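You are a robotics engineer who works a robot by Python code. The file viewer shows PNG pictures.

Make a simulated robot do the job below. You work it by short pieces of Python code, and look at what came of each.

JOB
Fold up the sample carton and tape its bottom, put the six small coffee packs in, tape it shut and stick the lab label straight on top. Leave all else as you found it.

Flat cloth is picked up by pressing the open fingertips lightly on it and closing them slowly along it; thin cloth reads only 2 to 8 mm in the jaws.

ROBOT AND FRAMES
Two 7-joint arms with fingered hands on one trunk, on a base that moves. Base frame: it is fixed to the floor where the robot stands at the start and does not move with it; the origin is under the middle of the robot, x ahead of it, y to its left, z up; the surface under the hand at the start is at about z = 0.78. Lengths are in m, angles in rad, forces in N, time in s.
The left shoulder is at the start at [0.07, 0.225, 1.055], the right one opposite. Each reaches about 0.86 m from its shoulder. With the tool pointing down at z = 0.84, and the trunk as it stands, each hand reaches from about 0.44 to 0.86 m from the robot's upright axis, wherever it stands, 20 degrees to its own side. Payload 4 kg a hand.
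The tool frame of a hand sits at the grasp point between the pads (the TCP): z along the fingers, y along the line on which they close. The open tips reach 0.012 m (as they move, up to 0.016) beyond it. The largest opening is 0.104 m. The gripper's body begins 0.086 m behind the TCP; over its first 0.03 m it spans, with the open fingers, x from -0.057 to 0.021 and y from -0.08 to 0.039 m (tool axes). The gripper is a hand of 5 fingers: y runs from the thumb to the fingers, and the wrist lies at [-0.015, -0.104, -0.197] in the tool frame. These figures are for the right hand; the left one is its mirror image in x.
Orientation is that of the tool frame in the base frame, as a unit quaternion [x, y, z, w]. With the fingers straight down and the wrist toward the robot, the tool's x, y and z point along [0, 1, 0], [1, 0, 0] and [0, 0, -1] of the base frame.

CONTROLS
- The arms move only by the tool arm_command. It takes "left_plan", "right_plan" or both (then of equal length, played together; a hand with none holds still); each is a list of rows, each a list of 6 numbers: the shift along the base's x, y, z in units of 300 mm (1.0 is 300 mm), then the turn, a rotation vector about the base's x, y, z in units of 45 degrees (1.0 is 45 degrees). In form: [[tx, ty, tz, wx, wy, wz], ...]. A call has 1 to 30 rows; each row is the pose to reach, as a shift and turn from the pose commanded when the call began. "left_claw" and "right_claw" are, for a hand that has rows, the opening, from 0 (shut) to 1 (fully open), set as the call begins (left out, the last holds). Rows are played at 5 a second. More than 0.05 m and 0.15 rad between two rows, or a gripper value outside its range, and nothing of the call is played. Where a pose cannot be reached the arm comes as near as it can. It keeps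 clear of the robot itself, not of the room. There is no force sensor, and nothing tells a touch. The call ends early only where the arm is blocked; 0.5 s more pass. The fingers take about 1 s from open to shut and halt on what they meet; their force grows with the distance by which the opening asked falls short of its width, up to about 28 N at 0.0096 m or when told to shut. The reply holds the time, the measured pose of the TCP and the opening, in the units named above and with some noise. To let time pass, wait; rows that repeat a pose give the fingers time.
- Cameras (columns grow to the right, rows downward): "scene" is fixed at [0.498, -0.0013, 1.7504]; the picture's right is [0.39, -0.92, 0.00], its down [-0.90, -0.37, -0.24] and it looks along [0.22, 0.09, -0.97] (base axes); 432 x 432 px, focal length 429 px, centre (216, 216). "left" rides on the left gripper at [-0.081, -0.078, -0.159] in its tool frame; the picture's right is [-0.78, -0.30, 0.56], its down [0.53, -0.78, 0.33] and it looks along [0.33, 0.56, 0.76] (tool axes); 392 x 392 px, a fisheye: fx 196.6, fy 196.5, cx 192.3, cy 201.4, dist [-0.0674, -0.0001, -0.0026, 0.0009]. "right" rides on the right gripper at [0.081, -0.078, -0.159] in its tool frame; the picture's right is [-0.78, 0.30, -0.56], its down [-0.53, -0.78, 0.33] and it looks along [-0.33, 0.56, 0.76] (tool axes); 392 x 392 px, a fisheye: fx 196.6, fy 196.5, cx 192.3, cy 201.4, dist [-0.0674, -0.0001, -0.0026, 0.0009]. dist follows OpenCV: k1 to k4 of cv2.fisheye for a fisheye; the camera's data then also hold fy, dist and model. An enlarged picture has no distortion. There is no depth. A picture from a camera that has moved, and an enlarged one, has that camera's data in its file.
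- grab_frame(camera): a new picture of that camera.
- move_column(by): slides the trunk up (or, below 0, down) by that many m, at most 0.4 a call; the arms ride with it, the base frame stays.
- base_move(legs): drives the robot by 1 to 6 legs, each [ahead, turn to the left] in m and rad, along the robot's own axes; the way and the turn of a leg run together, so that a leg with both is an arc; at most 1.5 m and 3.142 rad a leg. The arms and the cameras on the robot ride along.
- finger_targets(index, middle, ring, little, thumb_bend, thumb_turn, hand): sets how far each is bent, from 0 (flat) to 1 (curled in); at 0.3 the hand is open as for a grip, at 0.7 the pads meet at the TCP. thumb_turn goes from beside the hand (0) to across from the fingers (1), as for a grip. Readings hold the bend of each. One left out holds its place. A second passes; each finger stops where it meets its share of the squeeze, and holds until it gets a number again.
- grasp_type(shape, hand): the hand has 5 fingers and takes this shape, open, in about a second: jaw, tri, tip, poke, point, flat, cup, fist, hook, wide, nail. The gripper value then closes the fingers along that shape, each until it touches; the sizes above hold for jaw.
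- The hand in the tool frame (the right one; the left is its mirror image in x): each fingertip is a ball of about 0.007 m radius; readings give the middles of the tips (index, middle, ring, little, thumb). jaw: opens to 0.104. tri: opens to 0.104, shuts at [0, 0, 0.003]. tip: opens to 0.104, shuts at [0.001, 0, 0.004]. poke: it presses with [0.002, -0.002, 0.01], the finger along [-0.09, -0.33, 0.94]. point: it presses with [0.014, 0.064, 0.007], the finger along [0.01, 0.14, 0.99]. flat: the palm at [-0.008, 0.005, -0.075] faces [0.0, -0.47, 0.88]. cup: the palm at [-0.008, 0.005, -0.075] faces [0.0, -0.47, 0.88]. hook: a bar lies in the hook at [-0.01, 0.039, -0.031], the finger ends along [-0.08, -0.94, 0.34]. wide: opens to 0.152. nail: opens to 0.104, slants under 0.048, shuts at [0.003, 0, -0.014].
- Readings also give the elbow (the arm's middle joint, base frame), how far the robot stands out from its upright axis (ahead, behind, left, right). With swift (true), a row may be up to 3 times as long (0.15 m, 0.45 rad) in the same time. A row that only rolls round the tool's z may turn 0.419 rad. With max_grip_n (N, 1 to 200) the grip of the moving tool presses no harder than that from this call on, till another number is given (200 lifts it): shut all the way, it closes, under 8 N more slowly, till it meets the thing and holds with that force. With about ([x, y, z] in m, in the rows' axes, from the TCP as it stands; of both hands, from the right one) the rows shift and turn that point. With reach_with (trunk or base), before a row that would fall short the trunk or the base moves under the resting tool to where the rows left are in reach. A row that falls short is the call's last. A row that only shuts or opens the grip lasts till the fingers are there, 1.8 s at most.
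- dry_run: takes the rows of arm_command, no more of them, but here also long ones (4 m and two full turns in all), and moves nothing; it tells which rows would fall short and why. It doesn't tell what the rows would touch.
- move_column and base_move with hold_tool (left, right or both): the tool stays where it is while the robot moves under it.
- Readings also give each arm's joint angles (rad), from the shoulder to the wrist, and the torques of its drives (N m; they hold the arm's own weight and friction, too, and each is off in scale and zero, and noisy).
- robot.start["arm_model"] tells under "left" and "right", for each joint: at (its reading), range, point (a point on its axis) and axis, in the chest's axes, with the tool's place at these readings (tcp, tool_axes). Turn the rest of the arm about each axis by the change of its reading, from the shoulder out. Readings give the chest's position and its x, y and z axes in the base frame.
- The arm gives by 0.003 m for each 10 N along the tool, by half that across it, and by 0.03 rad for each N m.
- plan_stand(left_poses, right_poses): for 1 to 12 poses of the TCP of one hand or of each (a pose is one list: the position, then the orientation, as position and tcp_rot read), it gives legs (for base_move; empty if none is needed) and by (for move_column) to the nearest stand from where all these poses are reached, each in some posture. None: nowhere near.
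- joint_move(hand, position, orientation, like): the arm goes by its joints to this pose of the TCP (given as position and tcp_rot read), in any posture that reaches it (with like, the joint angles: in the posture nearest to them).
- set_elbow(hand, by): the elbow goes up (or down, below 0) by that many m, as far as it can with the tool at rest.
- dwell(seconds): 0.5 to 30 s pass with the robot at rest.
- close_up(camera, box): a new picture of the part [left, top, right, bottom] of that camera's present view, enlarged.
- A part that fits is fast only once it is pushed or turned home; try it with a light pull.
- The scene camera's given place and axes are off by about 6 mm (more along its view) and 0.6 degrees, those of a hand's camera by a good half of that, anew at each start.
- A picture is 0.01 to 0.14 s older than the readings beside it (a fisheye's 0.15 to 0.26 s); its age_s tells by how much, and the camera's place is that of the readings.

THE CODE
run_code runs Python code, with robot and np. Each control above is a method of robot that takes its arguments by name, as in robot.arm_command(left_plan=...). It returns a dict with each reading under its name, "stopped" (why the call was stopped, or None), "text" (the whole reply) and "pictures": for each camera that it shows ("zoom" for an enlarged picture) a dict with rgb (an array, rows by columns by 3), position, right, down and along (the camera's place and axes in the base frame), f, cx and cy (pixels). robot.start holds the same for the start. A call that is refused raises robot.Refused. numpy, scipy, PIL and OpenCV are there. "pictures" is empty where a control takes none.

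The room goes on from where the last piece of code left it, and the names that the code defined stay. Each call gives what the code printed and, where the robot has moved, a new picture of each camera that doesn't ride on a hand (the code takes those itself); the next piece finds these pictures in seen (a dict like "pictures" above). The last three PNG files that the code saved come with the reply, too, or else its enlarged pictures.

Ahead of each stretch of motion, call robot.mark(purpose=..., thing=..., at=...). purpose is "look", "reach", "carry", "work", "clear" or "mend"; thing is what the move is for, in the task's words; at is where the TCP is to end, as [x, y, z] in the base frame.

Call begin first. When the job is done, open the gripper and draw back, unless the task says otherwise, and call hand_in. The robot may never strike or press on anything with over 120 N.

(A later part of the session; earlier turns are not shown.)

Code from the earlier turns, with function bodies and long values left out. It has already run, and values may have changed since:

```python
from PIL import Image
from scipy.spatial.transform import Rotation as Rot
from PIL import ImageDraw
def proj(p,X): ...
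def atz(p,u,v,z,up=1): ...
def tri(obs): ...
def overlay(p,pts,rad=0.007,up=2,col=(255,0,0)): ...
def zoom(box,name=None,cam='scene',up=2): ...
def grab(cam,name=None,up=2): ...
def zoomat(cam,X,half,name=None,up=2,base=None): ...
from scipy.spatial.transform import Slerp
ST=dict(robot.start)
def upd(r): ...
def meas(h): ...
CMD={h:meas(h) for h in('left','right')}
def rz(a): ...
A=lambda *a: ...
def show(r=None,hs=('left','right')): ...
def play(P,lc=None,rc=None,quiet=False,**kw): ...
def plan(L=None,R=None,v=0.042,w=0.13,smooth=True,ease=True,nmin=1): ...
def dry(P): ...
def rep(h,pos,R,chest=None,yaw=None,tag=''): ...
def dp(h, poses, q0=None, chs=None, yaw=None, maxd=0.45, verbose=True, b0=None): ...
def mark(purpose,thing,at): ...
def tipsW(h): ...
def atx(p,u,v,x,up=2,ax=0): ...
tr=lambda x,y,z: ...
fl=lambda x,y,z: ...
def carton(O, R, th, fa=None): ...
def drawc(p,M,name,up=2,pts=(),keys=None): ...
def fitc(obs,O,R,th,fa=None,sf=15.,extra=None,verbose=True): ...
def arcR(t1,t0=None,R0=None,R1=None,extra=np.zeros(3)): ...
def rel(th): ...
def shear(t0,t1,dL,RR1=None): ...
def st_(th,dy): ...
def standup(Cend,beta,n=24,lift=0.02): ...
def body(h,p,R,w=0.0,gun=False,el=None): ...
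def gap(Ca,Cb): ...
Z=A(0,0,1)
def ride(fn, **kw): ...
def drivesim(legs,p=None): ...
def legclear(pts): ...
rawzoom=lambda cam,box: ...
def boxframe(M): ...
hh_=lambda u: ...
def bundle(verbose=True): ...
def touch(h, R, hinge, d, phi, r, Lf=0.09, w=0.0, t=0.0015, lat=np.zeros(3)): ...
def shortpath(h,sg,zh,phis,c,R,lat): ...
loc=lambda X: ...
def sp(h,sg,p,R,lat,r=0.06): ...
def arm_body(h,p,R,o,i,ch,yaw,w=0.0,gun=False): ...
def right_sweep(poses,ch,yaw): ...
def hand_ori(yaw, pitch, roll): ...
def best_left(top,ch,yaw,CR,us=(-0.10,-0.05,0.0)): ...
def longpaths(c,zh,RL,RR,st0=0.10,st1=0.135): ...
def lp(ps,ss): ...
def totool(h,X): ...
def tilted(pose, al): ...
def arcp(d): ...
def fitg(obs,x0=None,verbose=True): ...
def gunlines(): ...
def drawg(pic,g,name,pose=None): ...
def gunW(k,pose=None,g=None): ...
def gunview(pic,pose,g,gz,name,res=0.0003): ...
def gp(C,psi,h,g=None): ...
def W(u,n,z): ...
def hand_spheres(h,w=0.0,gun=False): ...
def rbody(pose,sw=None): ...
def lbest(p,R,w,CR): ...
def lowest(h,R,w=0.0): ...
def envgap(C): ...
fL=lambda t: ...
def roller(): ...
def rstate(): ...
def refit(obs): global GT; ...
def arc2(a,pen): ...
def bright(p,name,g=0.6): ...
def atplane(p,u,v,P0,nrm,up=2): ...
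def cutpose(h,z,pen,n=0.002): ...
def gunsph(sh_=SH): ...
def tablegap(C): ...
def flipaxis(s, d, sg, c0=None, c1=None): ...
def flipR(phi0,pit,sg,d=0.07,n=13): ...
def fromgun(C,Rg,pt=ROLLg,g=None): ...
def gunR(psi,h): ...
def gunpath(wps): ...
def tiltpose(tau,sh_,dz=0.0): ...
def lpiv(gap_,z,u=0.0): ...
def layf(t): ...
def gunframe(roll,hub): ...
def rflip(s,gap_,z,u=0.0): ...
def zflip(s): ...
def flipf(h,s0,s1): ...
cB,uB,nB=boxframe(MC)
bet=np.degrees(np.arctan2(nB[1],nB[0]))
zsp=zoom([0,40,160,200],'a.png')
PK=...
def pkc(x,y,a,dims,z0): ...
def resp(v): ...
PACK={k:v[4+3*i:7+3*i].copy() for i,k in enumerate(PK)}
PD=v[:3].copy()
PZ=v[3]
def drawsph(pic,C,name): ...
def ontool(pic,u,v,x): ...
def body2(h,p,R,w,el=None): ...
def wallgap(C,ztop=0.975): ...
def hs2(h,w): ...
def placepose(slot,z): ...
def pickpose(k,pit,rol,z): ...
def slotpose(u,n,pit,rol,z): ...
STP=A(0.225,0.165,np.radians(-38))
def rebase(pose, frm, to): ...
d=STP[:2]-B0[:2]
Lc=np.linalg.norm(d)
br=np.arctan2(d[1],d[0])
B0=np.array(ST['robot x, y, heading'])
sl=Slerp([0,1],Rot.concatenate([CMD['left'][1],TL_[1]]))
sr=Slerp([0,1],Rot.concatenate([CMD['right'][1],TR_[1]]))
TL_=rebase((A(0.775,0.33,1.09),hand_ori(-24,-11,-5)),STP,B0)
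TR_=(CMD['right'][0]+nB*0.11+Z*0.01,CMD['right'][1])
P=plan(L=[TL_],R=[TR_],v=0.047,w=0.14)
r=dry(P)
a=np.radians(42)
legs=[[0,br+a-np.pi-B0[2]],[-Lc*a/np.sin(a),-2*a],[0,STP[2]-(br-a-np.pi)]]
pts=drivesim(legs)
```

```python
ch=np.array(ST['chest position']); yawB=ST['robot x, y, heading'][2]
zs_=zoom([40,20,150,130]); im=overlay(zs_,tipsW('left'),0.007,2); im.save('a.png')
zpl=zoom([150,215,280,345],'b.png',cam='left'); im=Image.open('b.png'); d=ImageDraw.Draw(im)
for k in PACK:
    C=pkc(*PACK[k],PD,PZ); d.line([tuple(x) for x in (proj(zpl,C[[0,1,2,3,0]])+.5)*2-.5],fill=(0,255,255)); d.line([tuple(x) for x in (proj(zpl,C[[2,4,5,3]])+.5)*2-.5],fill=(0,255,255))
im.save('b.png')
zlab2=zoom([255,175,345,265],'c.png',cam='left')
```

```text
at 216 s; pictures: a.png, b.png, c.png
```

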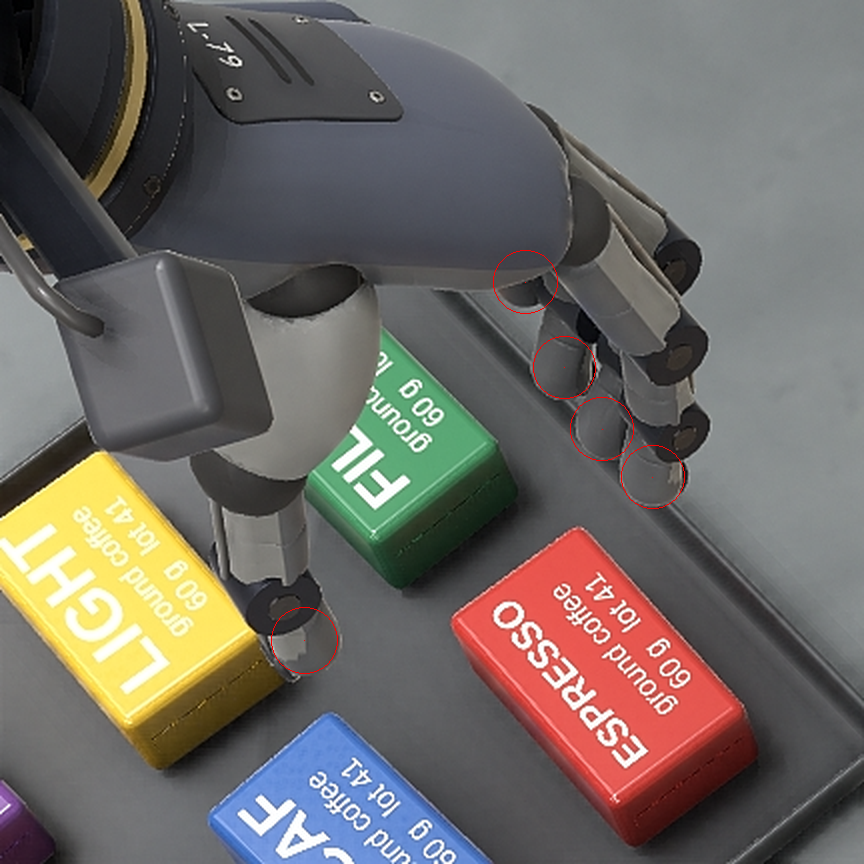

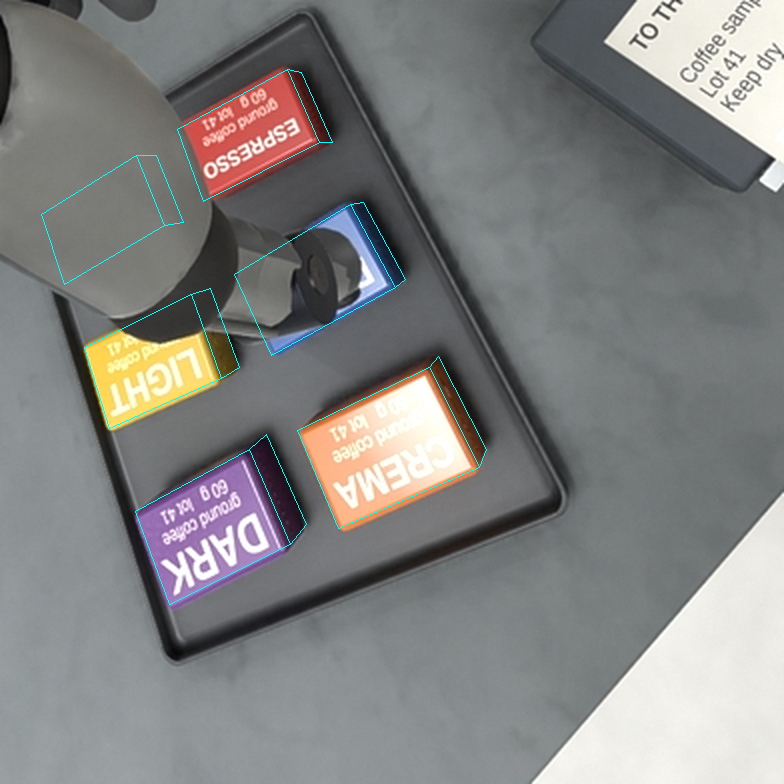

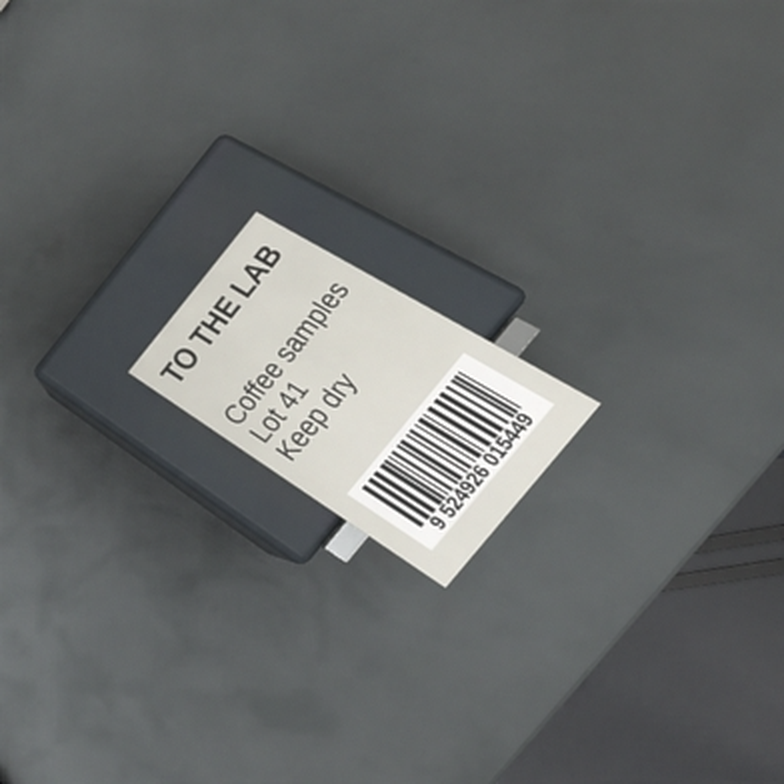

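```python
PH=0.027; PDm=A(0.0865,0.049,PH); FLZ=0.788; OPW=0.064; PPIT=-8; PROL=-5; ZG=0.8035
def packbox(pose,rel):
    p,R=pose; return p+R.apply(rel)
def packrel(k):
    p,R=pickpose(k,PPIT,PROL,ZG); C=A(*PACK[k][:2],PZ)+rz(PACK[k][2]).apply(np.array([[a,b,c] for a in(-.5,.5) for b in(-.5,.5) for c in(0,1)])*PDm); return R.inv().apply(C-p)
REL=packrel('CREMA')
def slot(u,n,pit,zfloor,lift=0.002):
    p,R=slotpose(u,n,pit,PROL,0.8); p=p.copy(); p[2]+=zfloor+lift-packbox((p,R),REL)[:,2].min(); return p,R
SL=[(0.058,-0.038,-22,FLZ,0.002),(-0.036,-0.038,-22,FLZ,0.002),(0.058,0.019,-8,FLZ,0.011),(-0.034,0.019,-8,FLZ,0.011),(0.004,-0.036,-21,FLZ+PH,0.002),(0.004,0.021,-6,FLZ+PH,0.011)]
for s in SL:
    q=slot(*s); g=wallgap(body2('left',*q,OPW)); B=np.array([loc(x) for x in packbox(q,REL)])
    print(q[0].round(3),{k:round(x,3) for k,x in g.items()},'pack',B.min(0),B.max(0),'thumb z',(q[0]+q[1].apply([0,-0.0315,0.003]))[2].round(3),'fing z',(q[0]+q[1].apply([0.011,0.039,0.004]))[2].round(3))
def approach(k,via=()):
    p,R=pickpose(k,PPIT,PROL,ZG); return list(via)+[(p+Z*0.075,R),(p+Z*0.03,R),(p,R)]
P=plan(L=approach('CREMA'),v=0.046); dry(P)
mark('reach','coffee pack CREMA',P['left'][-1][0]); play(P,lc=OPW/0.104)
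print(tipsW('left')); zg=zoom([130,170,260,300],'a.png',cam='left'); zs_=zoomat('scene',A(0.72,0.5,0.81),40,'b.png')
```

```text
[ 0.707 -0.093  0.813] {'far': 0.012, 'near': 0.094, 'TL': 0.055, 'BL': 0.004} pack [ 0.014 -0.067  0.79 ] [ 0.102 -0.011  0.828] thumb z 0.822 fing z 0.794
[ 0.641 -0.16   0.813] {'far': 0.106, 'near': 0.016, 'TL': 0.055, 'BL': 0.004} pack [-0.08  -0.067  0.79 ] [ 0.008 -0.011  0.828] thumb z 0.822 fing z 0.794
[ 0.747 -0.133  0.817] {'far': 0.01, 'near': 0.093, 'TL': 0.002, 'BL': 0.017} pack [ 0.015 -0.006  0.799] [0.101 0.043 0.826] thumb z 0.818 fing z 0.807
[ 0.683 -0.199  0.817] {'far': 0.102, 'near': 0.011, 'TL': 0.002, 'BL': 0.017} pack [-0.077 -0.006  0.799] [0.009 0.043 0.826] thumb z 0.818 fing z 0.807
[ 0.67  -0.133  0.84 ] {'far': 0.066, 'near': 0.061, 'TL': 0.053, 'BL': 0.006} pack [-0.04  -0.065  0.817] [ 0.048 -0.009  0.854] thumb z 0.848 fing z 0.821
[ 0.711 -0.173  0.845] {'far': 0.064, 'near': 0.056, 'TL': 0.001, 'BL': 0.028} pack [-0.039 -0.004  0.826] [0.047 0.046 0.855] thumb z 0.845 fing z 0.836
10 rows: every row is in reach
left fingertips at the last pose, as now bent (base frame): [[0.754, 0.47, 0.794], [0.76, 0.485, 0.793], [0.769, 0.5, 0.795], [0.778, 0.513, 0.806], [0.679, 0.511, 0.807]]
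left [0.7174 0.4938 0.8032] err mm [-1.9  0.7 -0.3] deg [-0.1 -0.2 -0. ] grip 0.0633 q [0.986, 1.845, -2.292, 1.789, 1.682, 0.236, -0.007] elb [0.5844, 0.6001, 1.3142]
t 220.8 chest [0.2391, 0.1753, 1.2794] base [0.2404, 0.1764, -0.687] stopped None
[[0.7493 0.4715 0.7939]
 [0.7565 0.4869 0.7931]
 [0.7649 0.5022 0.7955]
 [0.7746 0.5163 0.8058]
 [0.6811 0.5102 0.8061]]
at 222 s; pictures: scene, a.png, b.png
```

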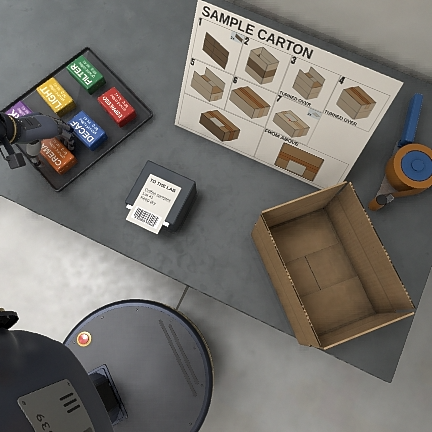

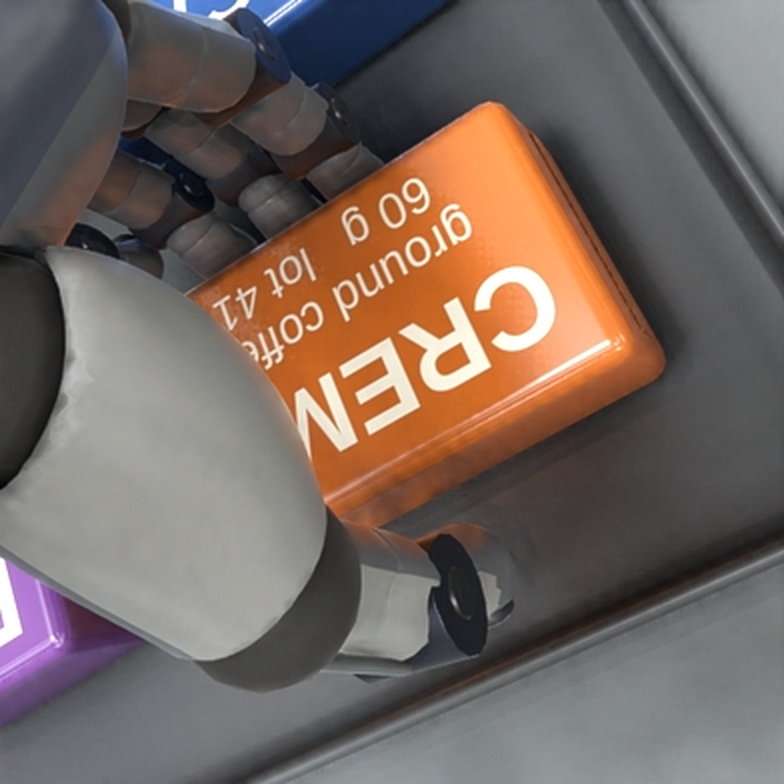

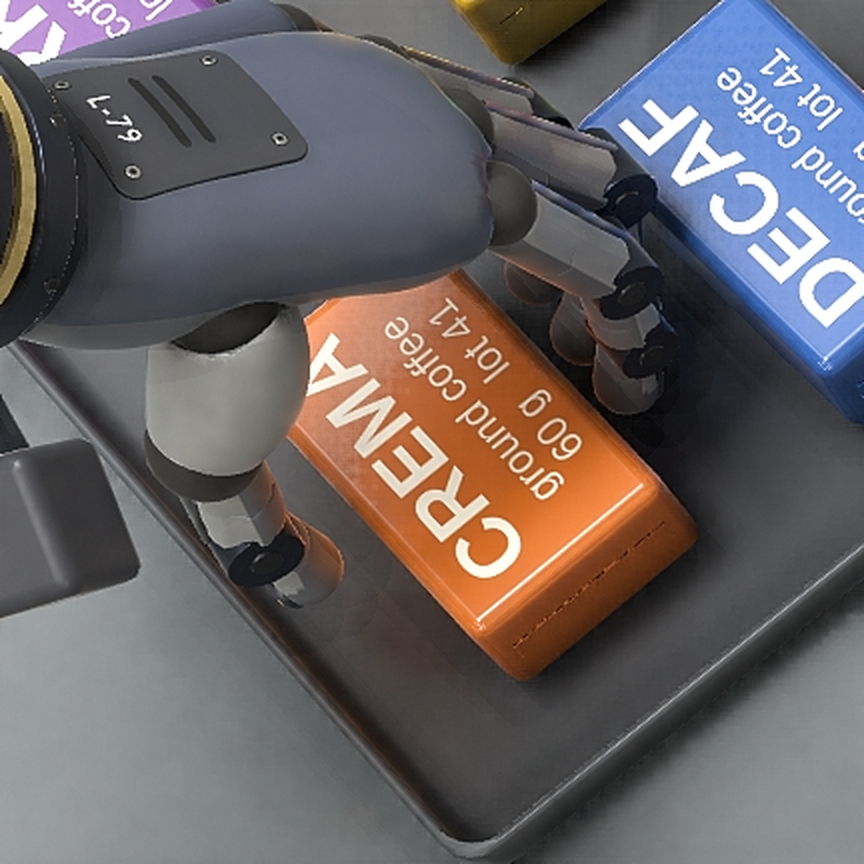

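```python
print(tri([(zg,625,338,2),(zs_,478,625,2)]),tri([(zg,660,374,2),(zs_,522,676,2)]),tri([(zg,492,106,2),(zs_,650,482,2)]))
def carrywps(q):
    p0,R0=CMD['left']; sl=Slerp([0,1],Rot.concatenate([R0,q[1]])); top=A(q[0][0],q[0][1],1.012)
    return [(p0+Z*0.045,R0),(A(min(max(p0[0]+0.02,0.79),0.84),min(p0[1]-0.10,0.36),0.94),sl(0.15)),(A(0.78,0.12,1.02),sl(0.6)),(top+A(-0.005,0.06,0.012),sl(0.95)),(top-Z*0.012,q[1])]
q=slot(*SL[0]); P=plan(L=carrywps(q),v=0.047)
def chk(P,w=0.05,held=True):
    out=[]
    for z in P['left']:
        C=body2('left',*z,w)
        if held: C=np.vstack([C,np.c_[packbox(z,REL),np.zeros(8)]])
        out.append((round(min(wallgap(C).values()),3),envgap(C)[0]))
    print('min wall',min(o[0] for o in out),'board',min(o[1] for o in out),len(out))
chk(P); r=dry(P)
if 'every row' in r['text']:
    mark('carry','coffee pack CREMA',q[0])
    play({'left':[CMD['left']]*3+P['left']},lc=0.0,max_grip_n=12)
    print(ST['left_fingertips'])
    zg=zoom([130,170,260,300],'a.png',cam='left'); zs_=zoomat('scene',A(0.70,-0.13,1.0),110,'b.png')
```

```text
(array([0.681 , 0.4637, 0.8239]), [0.0009, 0.0009]) (array([0.6807, 0.466 , 0.7911]), [0.0008, 0.0008]) (array([0.7245, 0.4467, 0.8202]), [0.0014, 0.0014])
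min wall 0.023 board 0.127 17
17 rows: left hand would fall short: row 9, 10, 11, 12, 13, 14, 15, 16, 17 (row 9: joint 2, 5 at its end (1 is at the shoulder); short by 0.01 m and 0.017 rad; another posture of the arm reaches the last pose; with reach_with the robot looks for a place from which the rows are in reach)
left fingertips at the last pose, as now bent (base frame): [[0.726, -0.124, 0.982], [0.738, -0.112, 0.981], [0.751, -0.101, 0.983], [0.767, -0.094, 0.992], [0.68, -0.066, 1.012]]
at 224 s; pictures: scene
```

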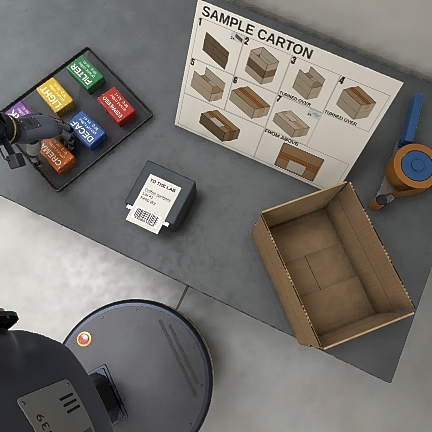

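```python
PH=0.035; PDm=A(0.0865,0.049,PH)
dp('left',P['left'],q0=ST['left_joint angles'])
for k in PACK: rep('left',*pickpose(k,PPIT,PROL,0.81),tag=k)
for z in P['left'][2::3]: rep('left',*z,tag=str(z[0].round(2)))
rep('left',*slotpose(0.07,-0.038,-22,-5,0.815),tag='slot')
for yw in (90,-90):
    for z in (0.82,1.02): rep('left',W(0,0,z),hand_ori(bet+yw,-15,-5),tag='mid %d'%yw)
```

```text
left margin -9.0
   0 -12 [ 0.17  0.06  1.64  1.86  0.36 -1.87 -1.23]
   2 -16 [ 0.26  0.1   1.49  2.01  0.27 -2.03 -1.1 ]
   5 -24 [ 0.43 -0.01  1.15  2.14  0.02 -2.1  -0.92]
   8 -24 [ 0.51 -0.11  0.73  2.18 -0.17 -2.2  -0.69]
   10 -24 [ 0.57 -0.2   0.49  2.08 -0.28 -2.18 -0.54]
   13 -24 [ 0.54 -0.38  0.18  1.99 -0.38 -2.16 -0.33]
   16 -24 [ 0.61 -0.43  0.11  1.68 -0.37 -1.99 -0.18]
CREMA l D0.43  | q6- sw -40..148(192) best 48 m0.54 [-0.6  0.2  1.   1.8  1.  -1.3 -0.6] | q6+ sw -12..180(168) best 172 m0.70 [ 0.3  1.8 -1.7  1.8  1.8  0.4  0.1]
DECAF l D0.45  | q6- sw -40..180(184) best 40 m0.71 [-0.4  0.4  0.9  1.7  0.9 -1.3 -0.5] | q6+ sw -8..180(132) best 152 m0.82 [ 0.5  1.7 -1.6  1.7  2.   0.1 -0.1]
ESPRESSO l D0.51  | q6- sw -40..156(192) best 48 m0.86 [-0.3  0.6  0.6  1.4  1.  -1.1 -0.4] | q6+ sw -8..156(116) best 24 m0.43 [-0.1  0.4  0.8  1.4 -2.4  1.4  2.6]
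DARK l D0.52  | q6- sw -40..180(204) best 180 m0.67 [ 0.2  1.7 -1.8  1.4 -2.  -0.6 -2.3] | q6+ sw -12..180(180) best 180 m0.78 [ 0.2  1.7 -1.8  1.4  1.1  0.6  0.8]
LIGHT l D0.55  | q6- sw -40..180(188) best 44 m0.75 [-0.4  0.6  1.   1.2  1.1 -1.3 -0.8] | q6+ sw -8..180(160) best 164 m0.93 [-0.1  1.6 -1.3  1.2  0.6  0.5  1.3]
FILTER l D0.59  | q6- sw -40..136(180) best 52 m0.92 [-0.2  0.9  0.6  1.   1.2 -1.1 -0.7] | q6+ sw -8..152(164) best 136 m0.92 [ 0.   1.5 -0.9  1.  -0.3  0.5  2.1]
[0.75 0.45 0.9 ] l D0.38  | q6- sw 0..180(168) best 44 m0.50 [-0.6  0.4  1.   2.   1.  -1.5 -0.4] | q6+ sw 0..180(124) best 144 m0.50 [ 0.7  2.  -1.8  2.  -2.2  0.1 -2.3]
[0.79 0.33 0.95] l D0.34  | q6- sw 12..180(164) best 44 m0.38 [-0.4  0.6  0.7  2.1  0.9 -1.6  0.1] | q6+ sw 12..180(128) best 100 m0.38 [ 1.7  2.  -2.   2.1 -2.   0.8 -2.6]
[0.79 0.21 1.  ] l D0.33  | q6- sw 32..160(132) best 56 m0.33 [-0.   1.   0.2  2.2  1.  -1.6  0.5] | q6+ sw 32..160(132) best 56 m0.33 [-0.   1.   0.2  2.2 -2.2  1.6 -2.6]
[0.76 0.07 1.02] l D0.37  | q6- sw 40..140(104) best 72 m0.46 [ 0.9  1.  -0.9  2.1  1.1 -1.5  0.9] | q6+ sw 40..140(104) best 72 m0.46 [ 0.9  1.  -0.9  2.1 -2.   1.5 -2.3]
[ 0.7  -0.05  1.02] l D0.42  | q6- sw 40..136(100) best 88 m0.65 [ 1.5  0.7 -1.5  1.9  1.3 -1.3  1.1] | q6+ sw 40..136(100) best 88 m0.65 [ 1.5  0.7 -1.5  1.9 -1.9  1.3 -2. ]
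slot l D0.51  | q6- sw -24..136(164) best 84 m0.91 [ 1.1  0.5 -1.6  1.4  1.  -1.   0.9] | q6+ sw 24..136(116) best 92 m0.78 [ 1.2  0.5 -1.7  1.4 -2.1  1.  -2.1]
mid 90 l D0.57  | q6- sw -8..136(148) best 76 m0.42 [ 1.1  0.1 -1.5  1.1  0.8 -1.6  2.6] | q6+ sw -8..136(108) best 88 m0.48 [ 1.2  0.1 -1.7  1.1 -2.1  1.5 -0.5]
mid 90 l D0.52  | q6- sw 80..152(76) best 132 m0.31 [ 1.9  0.  -2.2  1.4  1.8 -1.3  2.7] | q6+ sw 80..152(76) best 119 m0.49 [ 1.8  0.1 -2.1  1.4 -1.5  1.5 -0.4]
mid -90 l D0.60  | q6- sw -24..140(168) best 84 m0.55 [ 1.1  0.1 -1.6  0.8  1.7 -1.1 -1.1] | q6+ sw 0..140(144) best 84 m0.55 [ 1.1  0.1 -1.6  0.8 -1.4  1.1  2. ]
mid -90 l D0.56  | q6- sw 20..140(124) best 92 m0.70 [ 1.5  0.3 -1.6  1.2  1.9 -1.3 -0.8] | q6+ sw 20..144(128) best 96 m0.70 [ 1.6  0.3 -1.7  1.2 -1.2  1.2  2.3]
at 224 s; pictures: none, as the robot has not moved
```

```python
mark('reach','coffee pack CREMA',CMD['left'][0])
r=upd(robot.set_elbow(hand='left',by=-0.2)); show(hs=('left',))
def pickpose(k,pit,rol,z,off=0.005):
    x,y,a=PACK[k]; R=hand_ori(a-90,pit,rol); return A(x,y,z)-rz(a-90).apply([0,off,0]),R
def packrel(k,pose):
    p,R=pose; C=A(*PACK[k][:2],PZ)+rz(PACK[k][2]).apply(np.array([[a,b,c] for a in(-.5,.5) for b in(-.5,.5) for c in(0,1)])*PDm); return R.inv().apply(C-p)
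def slot(u,n,pit,rol,zfloor,lift,rel,yaw=0):
    # u, n: where the pack's middle is to go
    R=hand_ori(bet+yaw,pit,rol); Cc=R.apply(rel); p=W(u,n,0)-Cc.mean(0)*A(1,1,0); p[2]=zfloor+lift-Cc[:,2].min(); return p,R
def slotrep(q,rel):
    g=wallgap(body2('left',*q,OPW)); B=np.array([loc(x) for x in packbox(q,rel)])
    print(q[0].round(3),{k:round(x,3) for k,x in g.items()},'pack',B.min(0),B.max(0),'thumb z',(q[0]+q[1].apply([0,-0.0315,0.003]))[2].round(3),'fing z',(q[0]+q[1].apply([0.011,0.039,0.004]))[2].round(3))
REL=packrel('CREMA',CMD['left'])
for u,n,pit,rol in[(0.075,-0.037,-22,2),(0.075,-0.037,-22,6),(-0.078,-0.037,-22,-8),(-0.078,-0.037,-22,-12),(-0.078,0.017,-8,-10),(-0.078,0.017,-8,-14),(0.075,0.017,-8,4)]: slotrep(slot(u,n,pit,rol,FLZ,0.002,REL),REL)
q=slot(-0.078,-0.037,-22,-8,FLZ,0.002,REL); P=plan(L=carrywps(q),v=0.047); chk(P); dry(P);
```

```text
left [0.7174 0.4936 0.8034] err mm [-1.9  0.5 -0.1] deg [-0.1 -0.2 -0. ] grip 0.0633 q [1.332, 1.981, -2.461, 1.798, 1.672, 0.045, -0.136] elb [0.5393, 0.6159, 1.2899]
t 225.7 chest [0.2384, 0.175, 1.2772] base [0.2405, 0.1763, -0.687] stopped None
[ 0.72  -0.082  0.818] {'far': 0.003, 'near': 0.087, 'TL': 0.054, 'BL': 0.005} pack [ 0.03  -0.066  0.79 ] [ 0.12  -0.008  0.846] thumb z 0.827 fing z 0.8
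[ 0.72  -0.082  0.82 ] {'far': 0.005, 'near': 0.074, 'TL': 0.054, 'BL': 0.005} pack [ 0.029 -0.066  0.79 ] [ 0.121 -0.008  0.851] thumb z 0.829 fing z 0.803
[ 0.612 -0.191  0.816] {'far': 0.138, 'near': 0.019, 'TL': 0.054, 'BL': 0.005} pack [-0.123 -0.066  0.79 ] [-0.033 -0.008  0.84 ] thumb z 0.825 fing z 0.796
[ 0.612 -0.191  0.819] {'far': 0.124, 'near': 0.024, 'TL': 0.054, 'BL': 0.005} pack [-0.124 -0.066  0.79 ] [-0.032 -0.008  0.846] thumb z 0.828 fing z 0.799
[ 0.651 -0.229  0.812] {'far': 0.128, 'near': 0.007, 'TL': 0.004, 'BL': 0.011} pack [-0.123 -0.008  0.79 ] [-0.033  0.042  0.832] thumb z 0.813 fing z 0.801
[ 0.651 -0.229  0.815] {'far': 0.114, 'near': 0.013, 'TL': 0.004, 'BL': 0.01} pack [-0.123 -0.007  0.79 ] [-0.033  0.042  0.838] thumb z 0.817 fing z 0.803
[ 0.758 -0.12   0.814] {'far': 0.004, 'near': 0.079, 'TL': 0.004, 'BL': 0.015} pack [ 0.03  -0.008  0.79 ] [0.12  0.042 0.838] thumb z 0.815 fing z 0.805
min wall 0.007 board 0.127 20
20 rows: every row is in reach
left fingertips at the last pose, as now bent (base frame): [[0.63, -0.222, 0.983], [0.642, -0.21, 0.98], [0.656, -0.199, 0.981], [0.672, -0.192, 0.989], [0.586, -0.163, 1.012]]
at 226 s; pictures: scene
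```

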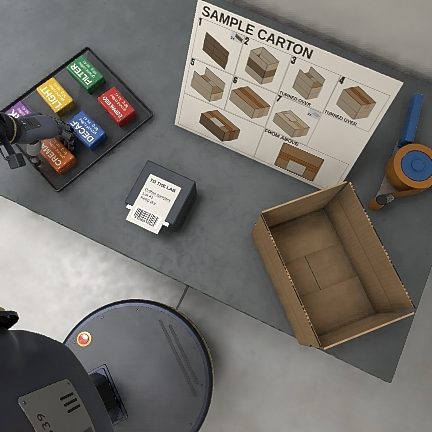

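```python
q=slot(-0.077,-0.036,-22,-6,FLZ,0.002,REL); P=plan(L=carrywps(q),v=0.047); chk(P); r=dry(P)
if 'every row' in r['text']:
    mark('carry','coffee pack CREMA',q[0])
    play({'left':[CMD['left']]*3+P['left']},lc=0.0,max_grip_n=12)
    print(ST['left_fingertips'])
    zg=zoom([130,170,260,300],'a.png',cam='left'); zs_=zoomat('scene',A(0.68,-0.16,1.0),110,'b.png')
    im=Image.open('a.png'); d=ImageDraw.Draw(im); C=packbox(meas('left'),REL)
    d.line([tuple(x) for x in (proj(zg,C[[1,3,7,5,1]])+.5)*2-.5],fill=(0,255,255)); im.save('a.png')
    D=plan(L=[(q[0]+Z*0.03,q[1]),q],v=0.04); dry(D); dp('left',D['left'],q0=ST['left_joint angles'])
```

```text
min wall 0.008 board 0.127 20
20 rows: every row is in reach
left fingertips at the last pose, as now bent (base frame): [[0.632, -0.221, 0.982], [0.644, -0.209, 0.981], [0.658, -0.199, 0.982], [0.674, -0.192, 0.991], [0.587, -0.164, 1.012]]
left [ 0.6122 -0.1917  1.    ] err mm [-1.3 -0.7  0. ] deg [-0.3  0.2  0.2] grip 0.0465 q [1.349, 0.241, -1.452, 1.515, 1.15, -1.421, 1.19] elb [0.7159, 0.1491, 1.2086]
t 233.8 chest [0.2387, 0.1748, 1.2767] base [0.2404, 0.1764, -0.687] stopped None
[[-0.0061, 0.0303, 0.0038], [0.012, 0.0292, 0.0043], [0.0272, 0.0297, 0.0007], [0.0435, 0.0277, -0.0116], [0.0006, -0.0313, 0.0034]]
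7 rows: every row is in reach
left fingertips at the last pose, as now bent (base frame): [[0.626, -0.215, 0.8], [0.638, -0.203, 0.798], [0.651, -0.193, 0.8], [0.665, -0.182, 0.81], [0.592, -0.169, 0.823]]
left margin 0.55
   0 88 [ 1.43  0.24 -1.61  1.5   1.23 -1.29  1.23]
   1 88 [ 1.38  0.23 -1.64  1.47  1.18 -1.24  1.23]
   2 88 [ 1.33  0.22 -1.67  1.43  1.14 -1.19  1.22]
   3 88 [ 1.28  0.2  -1.7   1.37  1.1  -1.14  1.22]
   4 88 [ 1.22  0.18 -1.73  1.31  1.07 -1.08  1.2 ]
   5 88 [ 1.19  0.16 -1.74  1.25  1.05 -1.04  1.19]
   6 88 [ 1.17  0.15 -1.75  1.22  1.05 -1.02  1.18]
at 235 s; pictures: scene, b.png, a.png
```

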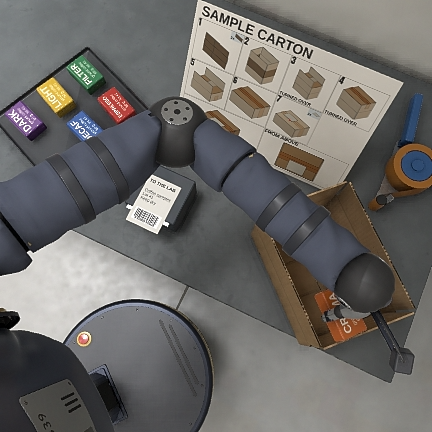

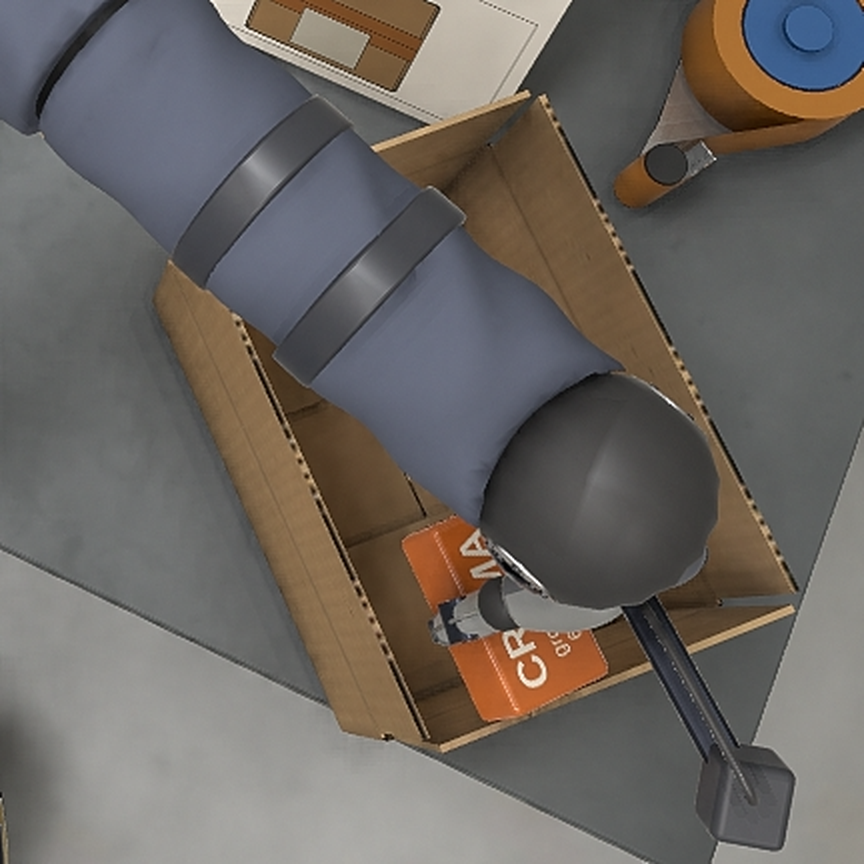

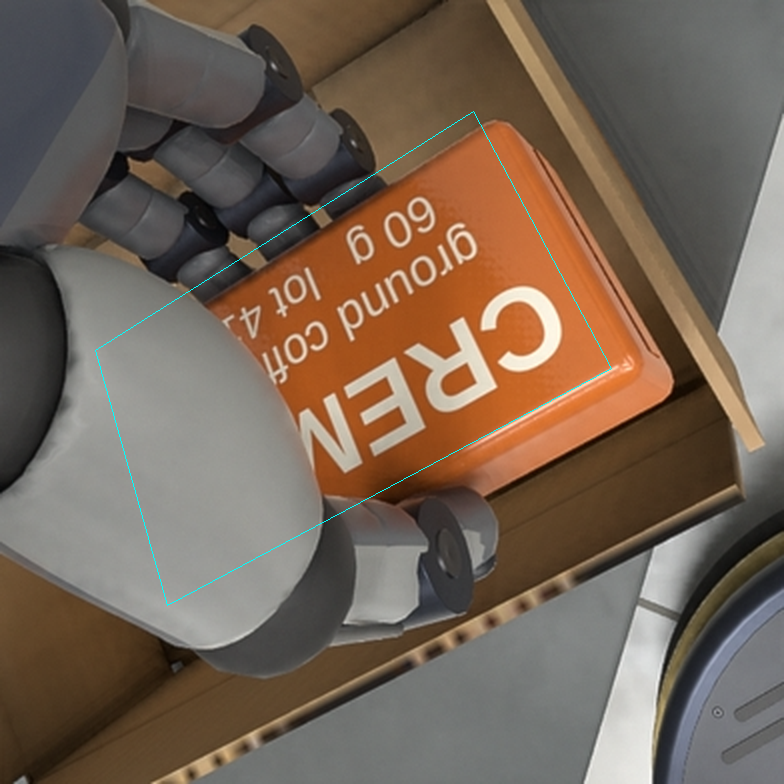

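```python
q=(q[0]+uB*0.004+nB*0.001,q[1])
D=plan(L=[(q[0]+Z*0.17,q[1]),(q[0]+Z*0.025,q[1]),q],v=0.04); play(D)
print(tipsW('left')[:,2])
gl_=grab('left','a.png'); zs_=zoomat('scene',A(0.70,-0.15,0.93),110,'b.png')
```

```text
left [ 0.6154 -0.1886  0.8127] err mm [-1.6  0.2 -1.5] deg [ 0.2 -0.2 -0.1] grip 0.0464 q [1.086, 0.166, -1.609, 1.232, 0.949, -1.098, 1.124] elb [0.6808, 0.1491, 1.1199]
t 239.1 chest [0.2387, 0.1753, 1.2751] base [0.2404, 0.1763, -0.687] stopped None
[0.7985 0.7964 0.7988 0.8097 0.8212]
at 240 s; pictures: scene, a.png, b.png
```

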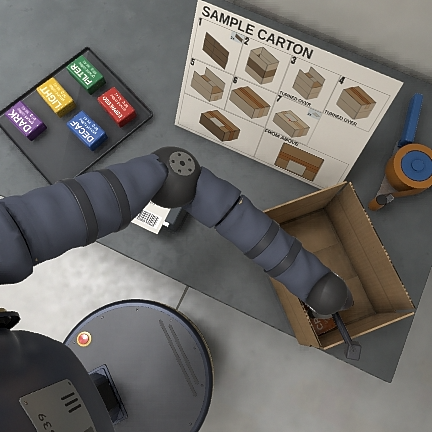

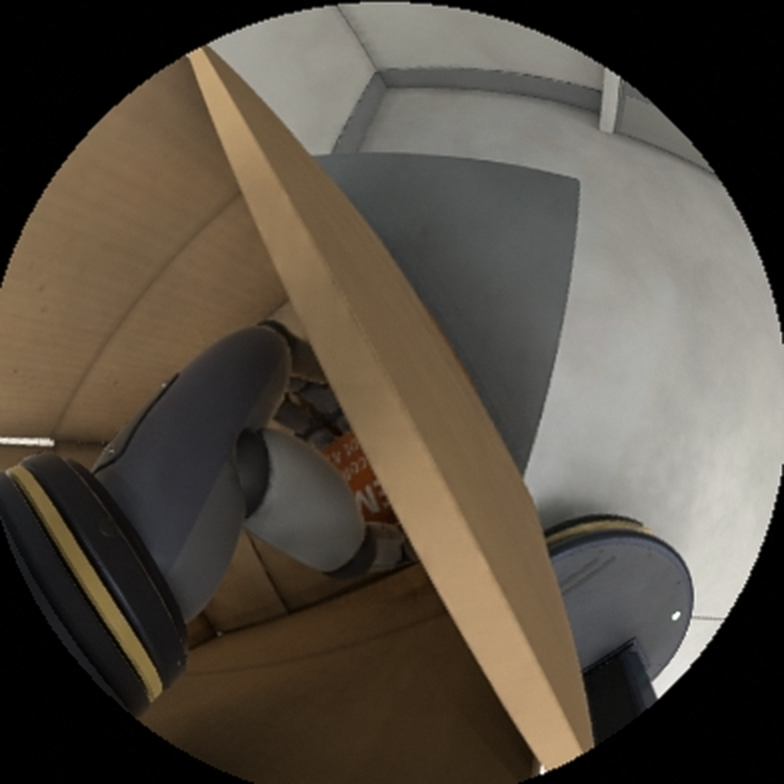

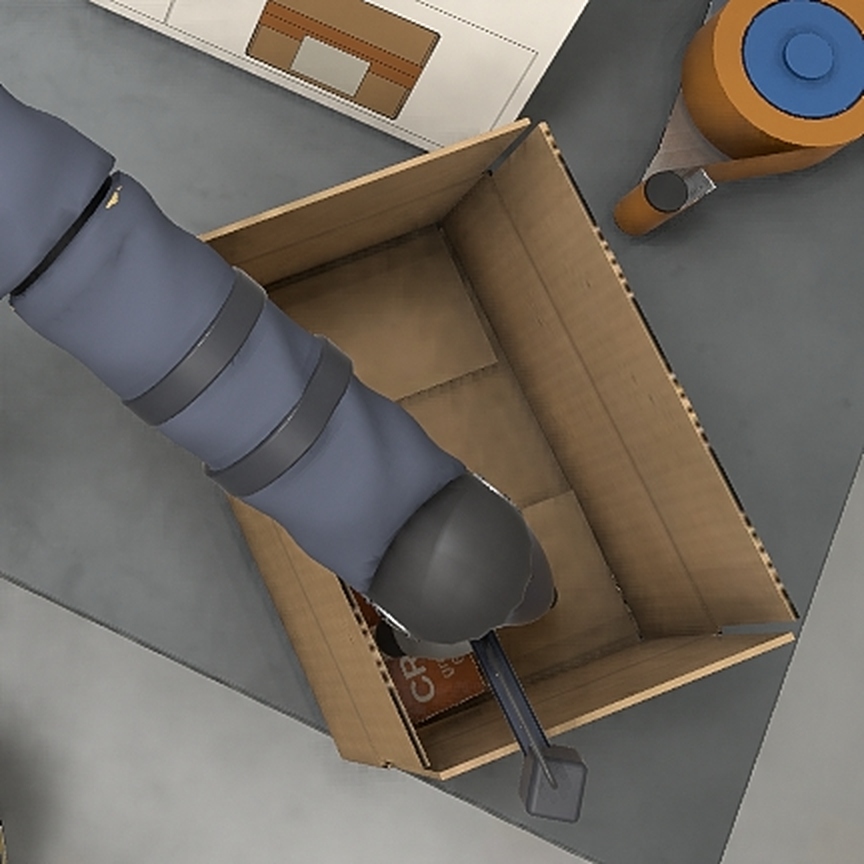

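```python
for k in PK:
    T=np.array([atz(zsp,*p,0.820,2) for p in PK[k][:4]]); c=T.mean(0); e=(T[0]+T[1]-T[2]-T[3]); PACK[k]=A(c[0],c[1],np.degrees(np.arctan2(e[1],e[0]))); print(k,PACK[k].round(3),np.linalg.norm(e/2).round(4),np.linalg.norm((T[1]+T[2]-T[0]-T[3])/2).round(4))
PDm=A(0.087,0.049,PH); ZG=0.807
def returnwps(pk):
    p0,R0=CMD['left']; sl=Slerp([0,1],Rot.concatenate([R0,pk[1]])); top=A(p0[0],p0[1],1.0)
    return [(p0+Z*0.05,R0),(top,R0),(top+A(0.005,0.07,0.022),sl(0.08)),(A(0.79,0.14,1.01),sl(0.45)),(A(min(max(pk[0][0],0.80),0.87),min(pk[0][1]-0.09,0.40),0.925),sl(0.9)),(pk[0]+Z*0.06,pk[1]),(pk[0]+Z*0.028,pk[1]),pk]
pk=pickpose('DECAF',-8,0,ZG,0.014); REL=packrel('DECAF',pk); q=slot(0.075,-0.036,-22,1,FLZ,0.002,REL); slotrep(q,REL)
P=plan(L=returnwps(pk),v=0.047); chk(P,OPW,False); r=dry(P)
if 'every row' in r['text']:
    mark('clear','coffee pack CREMA',CMD['left'][0]+Z*0.19)
    play({'left':[CMD['left']]*2+P['left'][:5]},lc=OPW/0.104,quiet=True)
    mark('reach','coffee pack DECAF',pk[0]); play({'left':P['left'][5:]})
    zg=zoom([130,170,260,300],'a.png',cam='left'); zs_=zoomat('scene',A(0.70,-0.15,0.93),110,'b.png')
```

```text
CREMA [ 0.72   0.493 67.167] 0.0851 0.0486
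DECAF [ 0.801  0.454 68.629] 0.0842 0.048
ESPRESSO [ 0.884  0.417 63.544] 0.0847 0.0485
DARK [ 0.767  0.6   69.342] 0.0866 0.0474
LIGHT [ 0.85   0.563 64.357] 0.0854 0.0495
FILTER [ 0.933  0.525 66.203] 0.0854 0.049
[ 0.715 -0.09   0.817] {'far': 0.011, 'near': 0.082, 'TL': 0.052, 'BL': 0.007} pack [ 0.031 -0.064  0.79 ] [ 0.119 -0.008  0.837] thumb z 0.826 fing z 0.799
min wall 0.007 board 0.106 23
23 rows: every row is in reach
left fingertips at the last pose, as now bent (base frame): [[0.82, 0.424, 0.799], [0.826, 0.439, 0.799], [0.833, 0.455, 0.803], [0.837, 0.47, 0.815], [0.765, 0.452, 0.808]]
left [0.7941 0.4403 0.8072] err mm [-1.6 -0.5  0.2] deg [ 0.1  0.2 -0.2] grip 0.0634 q [1.365, 1.801, -2.342, 1.803, 0.405, -0.253, 1.274] elb [0.5935, 0.5952, 1.2726]
t 249.0 chest [0.2377, 0.1751, 1.2729] base [0.2404, 0.1763, -0.687] stopped None
at 250 s; pictures: scene, a.png, b.png
```

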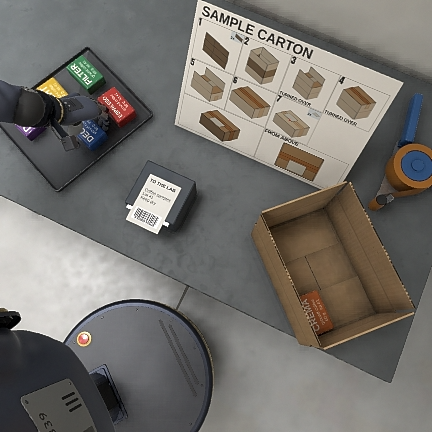

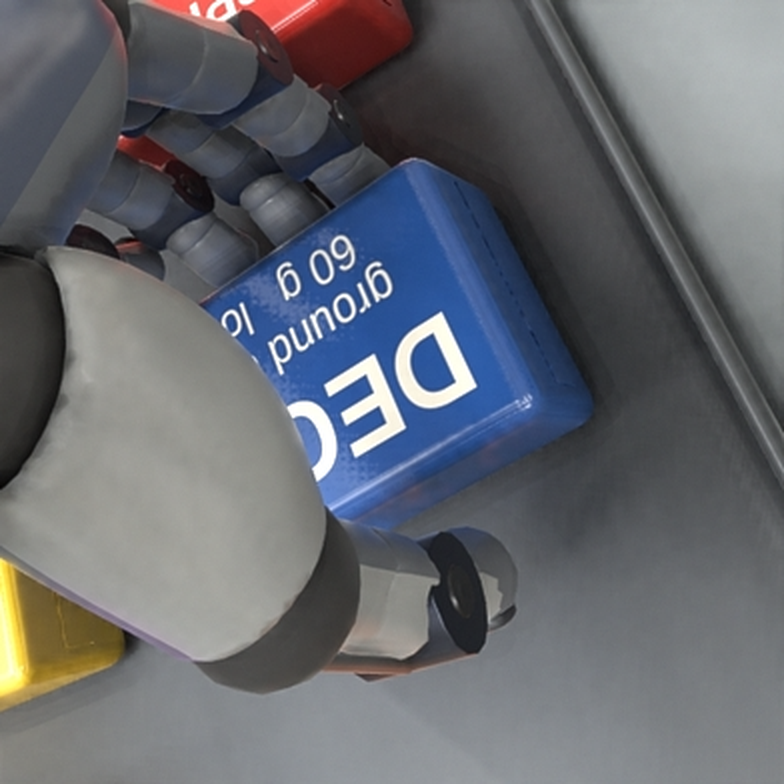

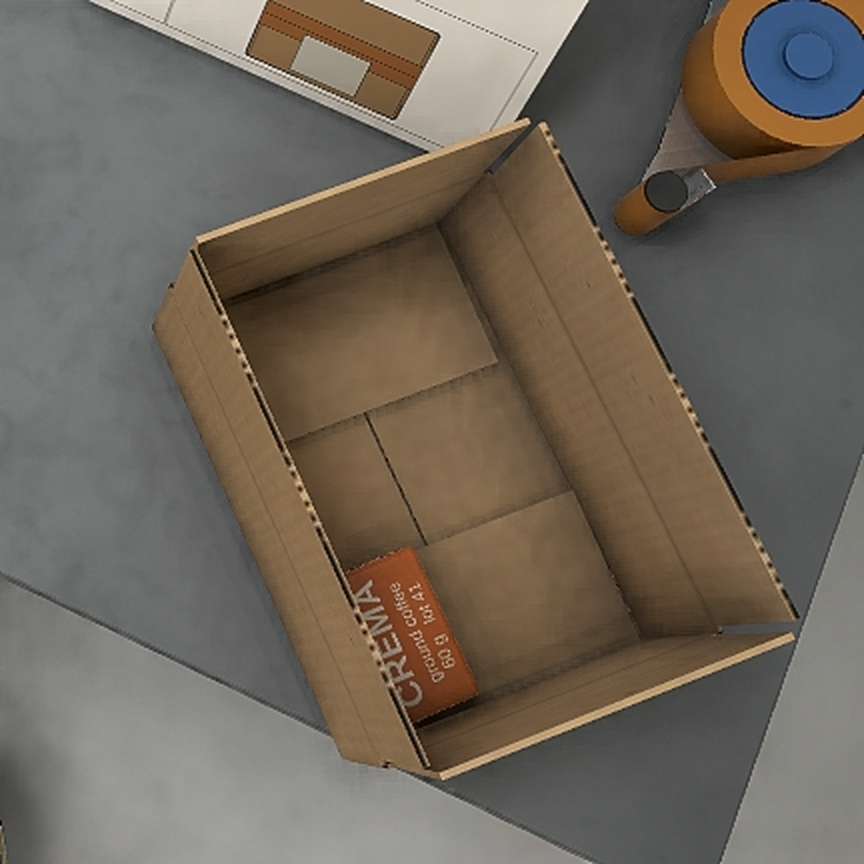

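```python
print('pack 1',loc(atz(zs_,411,547,0.823,2)),loc(atz(zs_,480,697,0.823,2)))
def deliver(k,q,v=0.047):
    wp=carrywps(q)+[(q[0]+Z*0.09,q[1]),(q[0]+Z*0.02,q[1])]
    P=plan(L=wp,v=v); P['left']+=[(q[0]+Z*0.005,q[1]),q]; chk(P); r=dry(P)
    if 'every row' not in r['text']: return False
    mark('carry','coffee pack '+k,q[0]); rows=[CMD['left']]*3+P['left']; print(len(rows))
    r=play({'left':rows},lc=0.0,max_grip_n=12); print('grip',ST['left_grip_width'],ST['left_fingertips'])
    return (not r['stopped']) and 0.04<ST['left_grip_width']<0.053
def fetch(k0,k,pk,opw=OPW):
    P=plan(L=returnwps(pk),v=0.047); chk(P,opw,False); r=dry(P)
    if 'every row' not in r['text']: return False
    mark('clear','coffee pack '+k0,CMD['left'][0]+Z*0.19)
    play({'left':[CMD['left']]*2+P['left'][:5]},lc=opw/0.104,quiet=True)
    mark('reach','coffee pack '+k,pk[0]); play({'left':P['left'][5:]}); return True
q=slot(0.078,-0.036,-22,1,FLZ,0.003,REL); slotrep(q,REL)
if deliver('DECAF',q):
    pk=pickpose('DARK',-8,-9,ZG+0.002,-0.002); REL=packrel('DARK',pk); q=slot(-0.078,0.018,-8,-10,FLZ,0.012,REL); slotrep(q,REL)
    fetch('DECAF','DARK',pk)
zg=zoom([130,170,260,300],'a.png',cam='left'); zs_=zoomat('scene',A(0.70,-0.15,0.93),110,'b.png')
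```

```text
pack 1 [-0.037 -0.018  0.823] [-0.122 -0.018  0.823]
[ 0.717 -0.088  0.818] {'far': 0.008, 'near': 0.085, 'TL': 0.052, 'BL': 0.007} pack [ 0.034 -0.064  0.791] [ 0.122 -0.008  0.838] thumb z 0.827 fing z 0.8
min wall 0.008 board 0.103 21
21 rows: every row is in reach
left fingertips at the last pose, as now bent (base frame): [[0.737, -0.117, 0.8], [0.749, -0.105, 0.8], [0.762, -0.094, 0.804], [0.777, -0.087, 0.815], [0.689, -0.062, 0.83]]
24
left [ 0.7157 -0.0871  0.8191] err mm [-0.9  0.6  1. ] deg [-0.1 -0.   0.1] grip 0.0458 q [1.031, 0.459, -1.487, 1.41, 0.883, -1.197, 0.963] elb [0.7199, 0.2385, 1.1206]
t 257.5 chest [0.239, 0.1746, 1.2747] base [0.2404, 0.1763, -0.687] stopped None
grip 0.0458 [[-0.006, 0.0301, 0.0039], [0.0104, 0.0302, 0.0041], [0.0268, 0.0302, -0.0003], [0.0416, 0.0286, -0.0118], [-0.0007, -0.0324, 0.0027]]
[ 0.656 -0.225  0.824] {'far': 0.125, 'near': 0.018, 'TL': 0.003, 'BL': 0.018} pack [-0.122 -0.007  0.8  ] [-0.034  0.043  0.837] thumb z 0.825 fing z 0.813
min wall 0.007 board 0.11 23
23 rows: every row is in reach
left fingertips at the last pose, as now bent (base frame): [[0.792, 0.584, 0.802], [0.798, 0.6, 0.799], [0.804, 0.615, 0.801], [0.81, 0.63, 0.81], [0.737, 0.613, 0.81]]
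left [0.7671 0.5988 0.8109] err mm [-0.4 -2.8  1.9] deg [-0.3  0.1 -0.2] grip 0.0646 q [1.834, 2.189, -2.471, 1.323, 2.269, -0.581, -0.962] elb [0.4826, 0.6252, 1.2132]
t 264.7 chest [0.239, 0.1752, 1.2752] base [0.2404, 0.1763, -0.687] stopped None
at 265 s; pictures: scene, a.png, b.png
```

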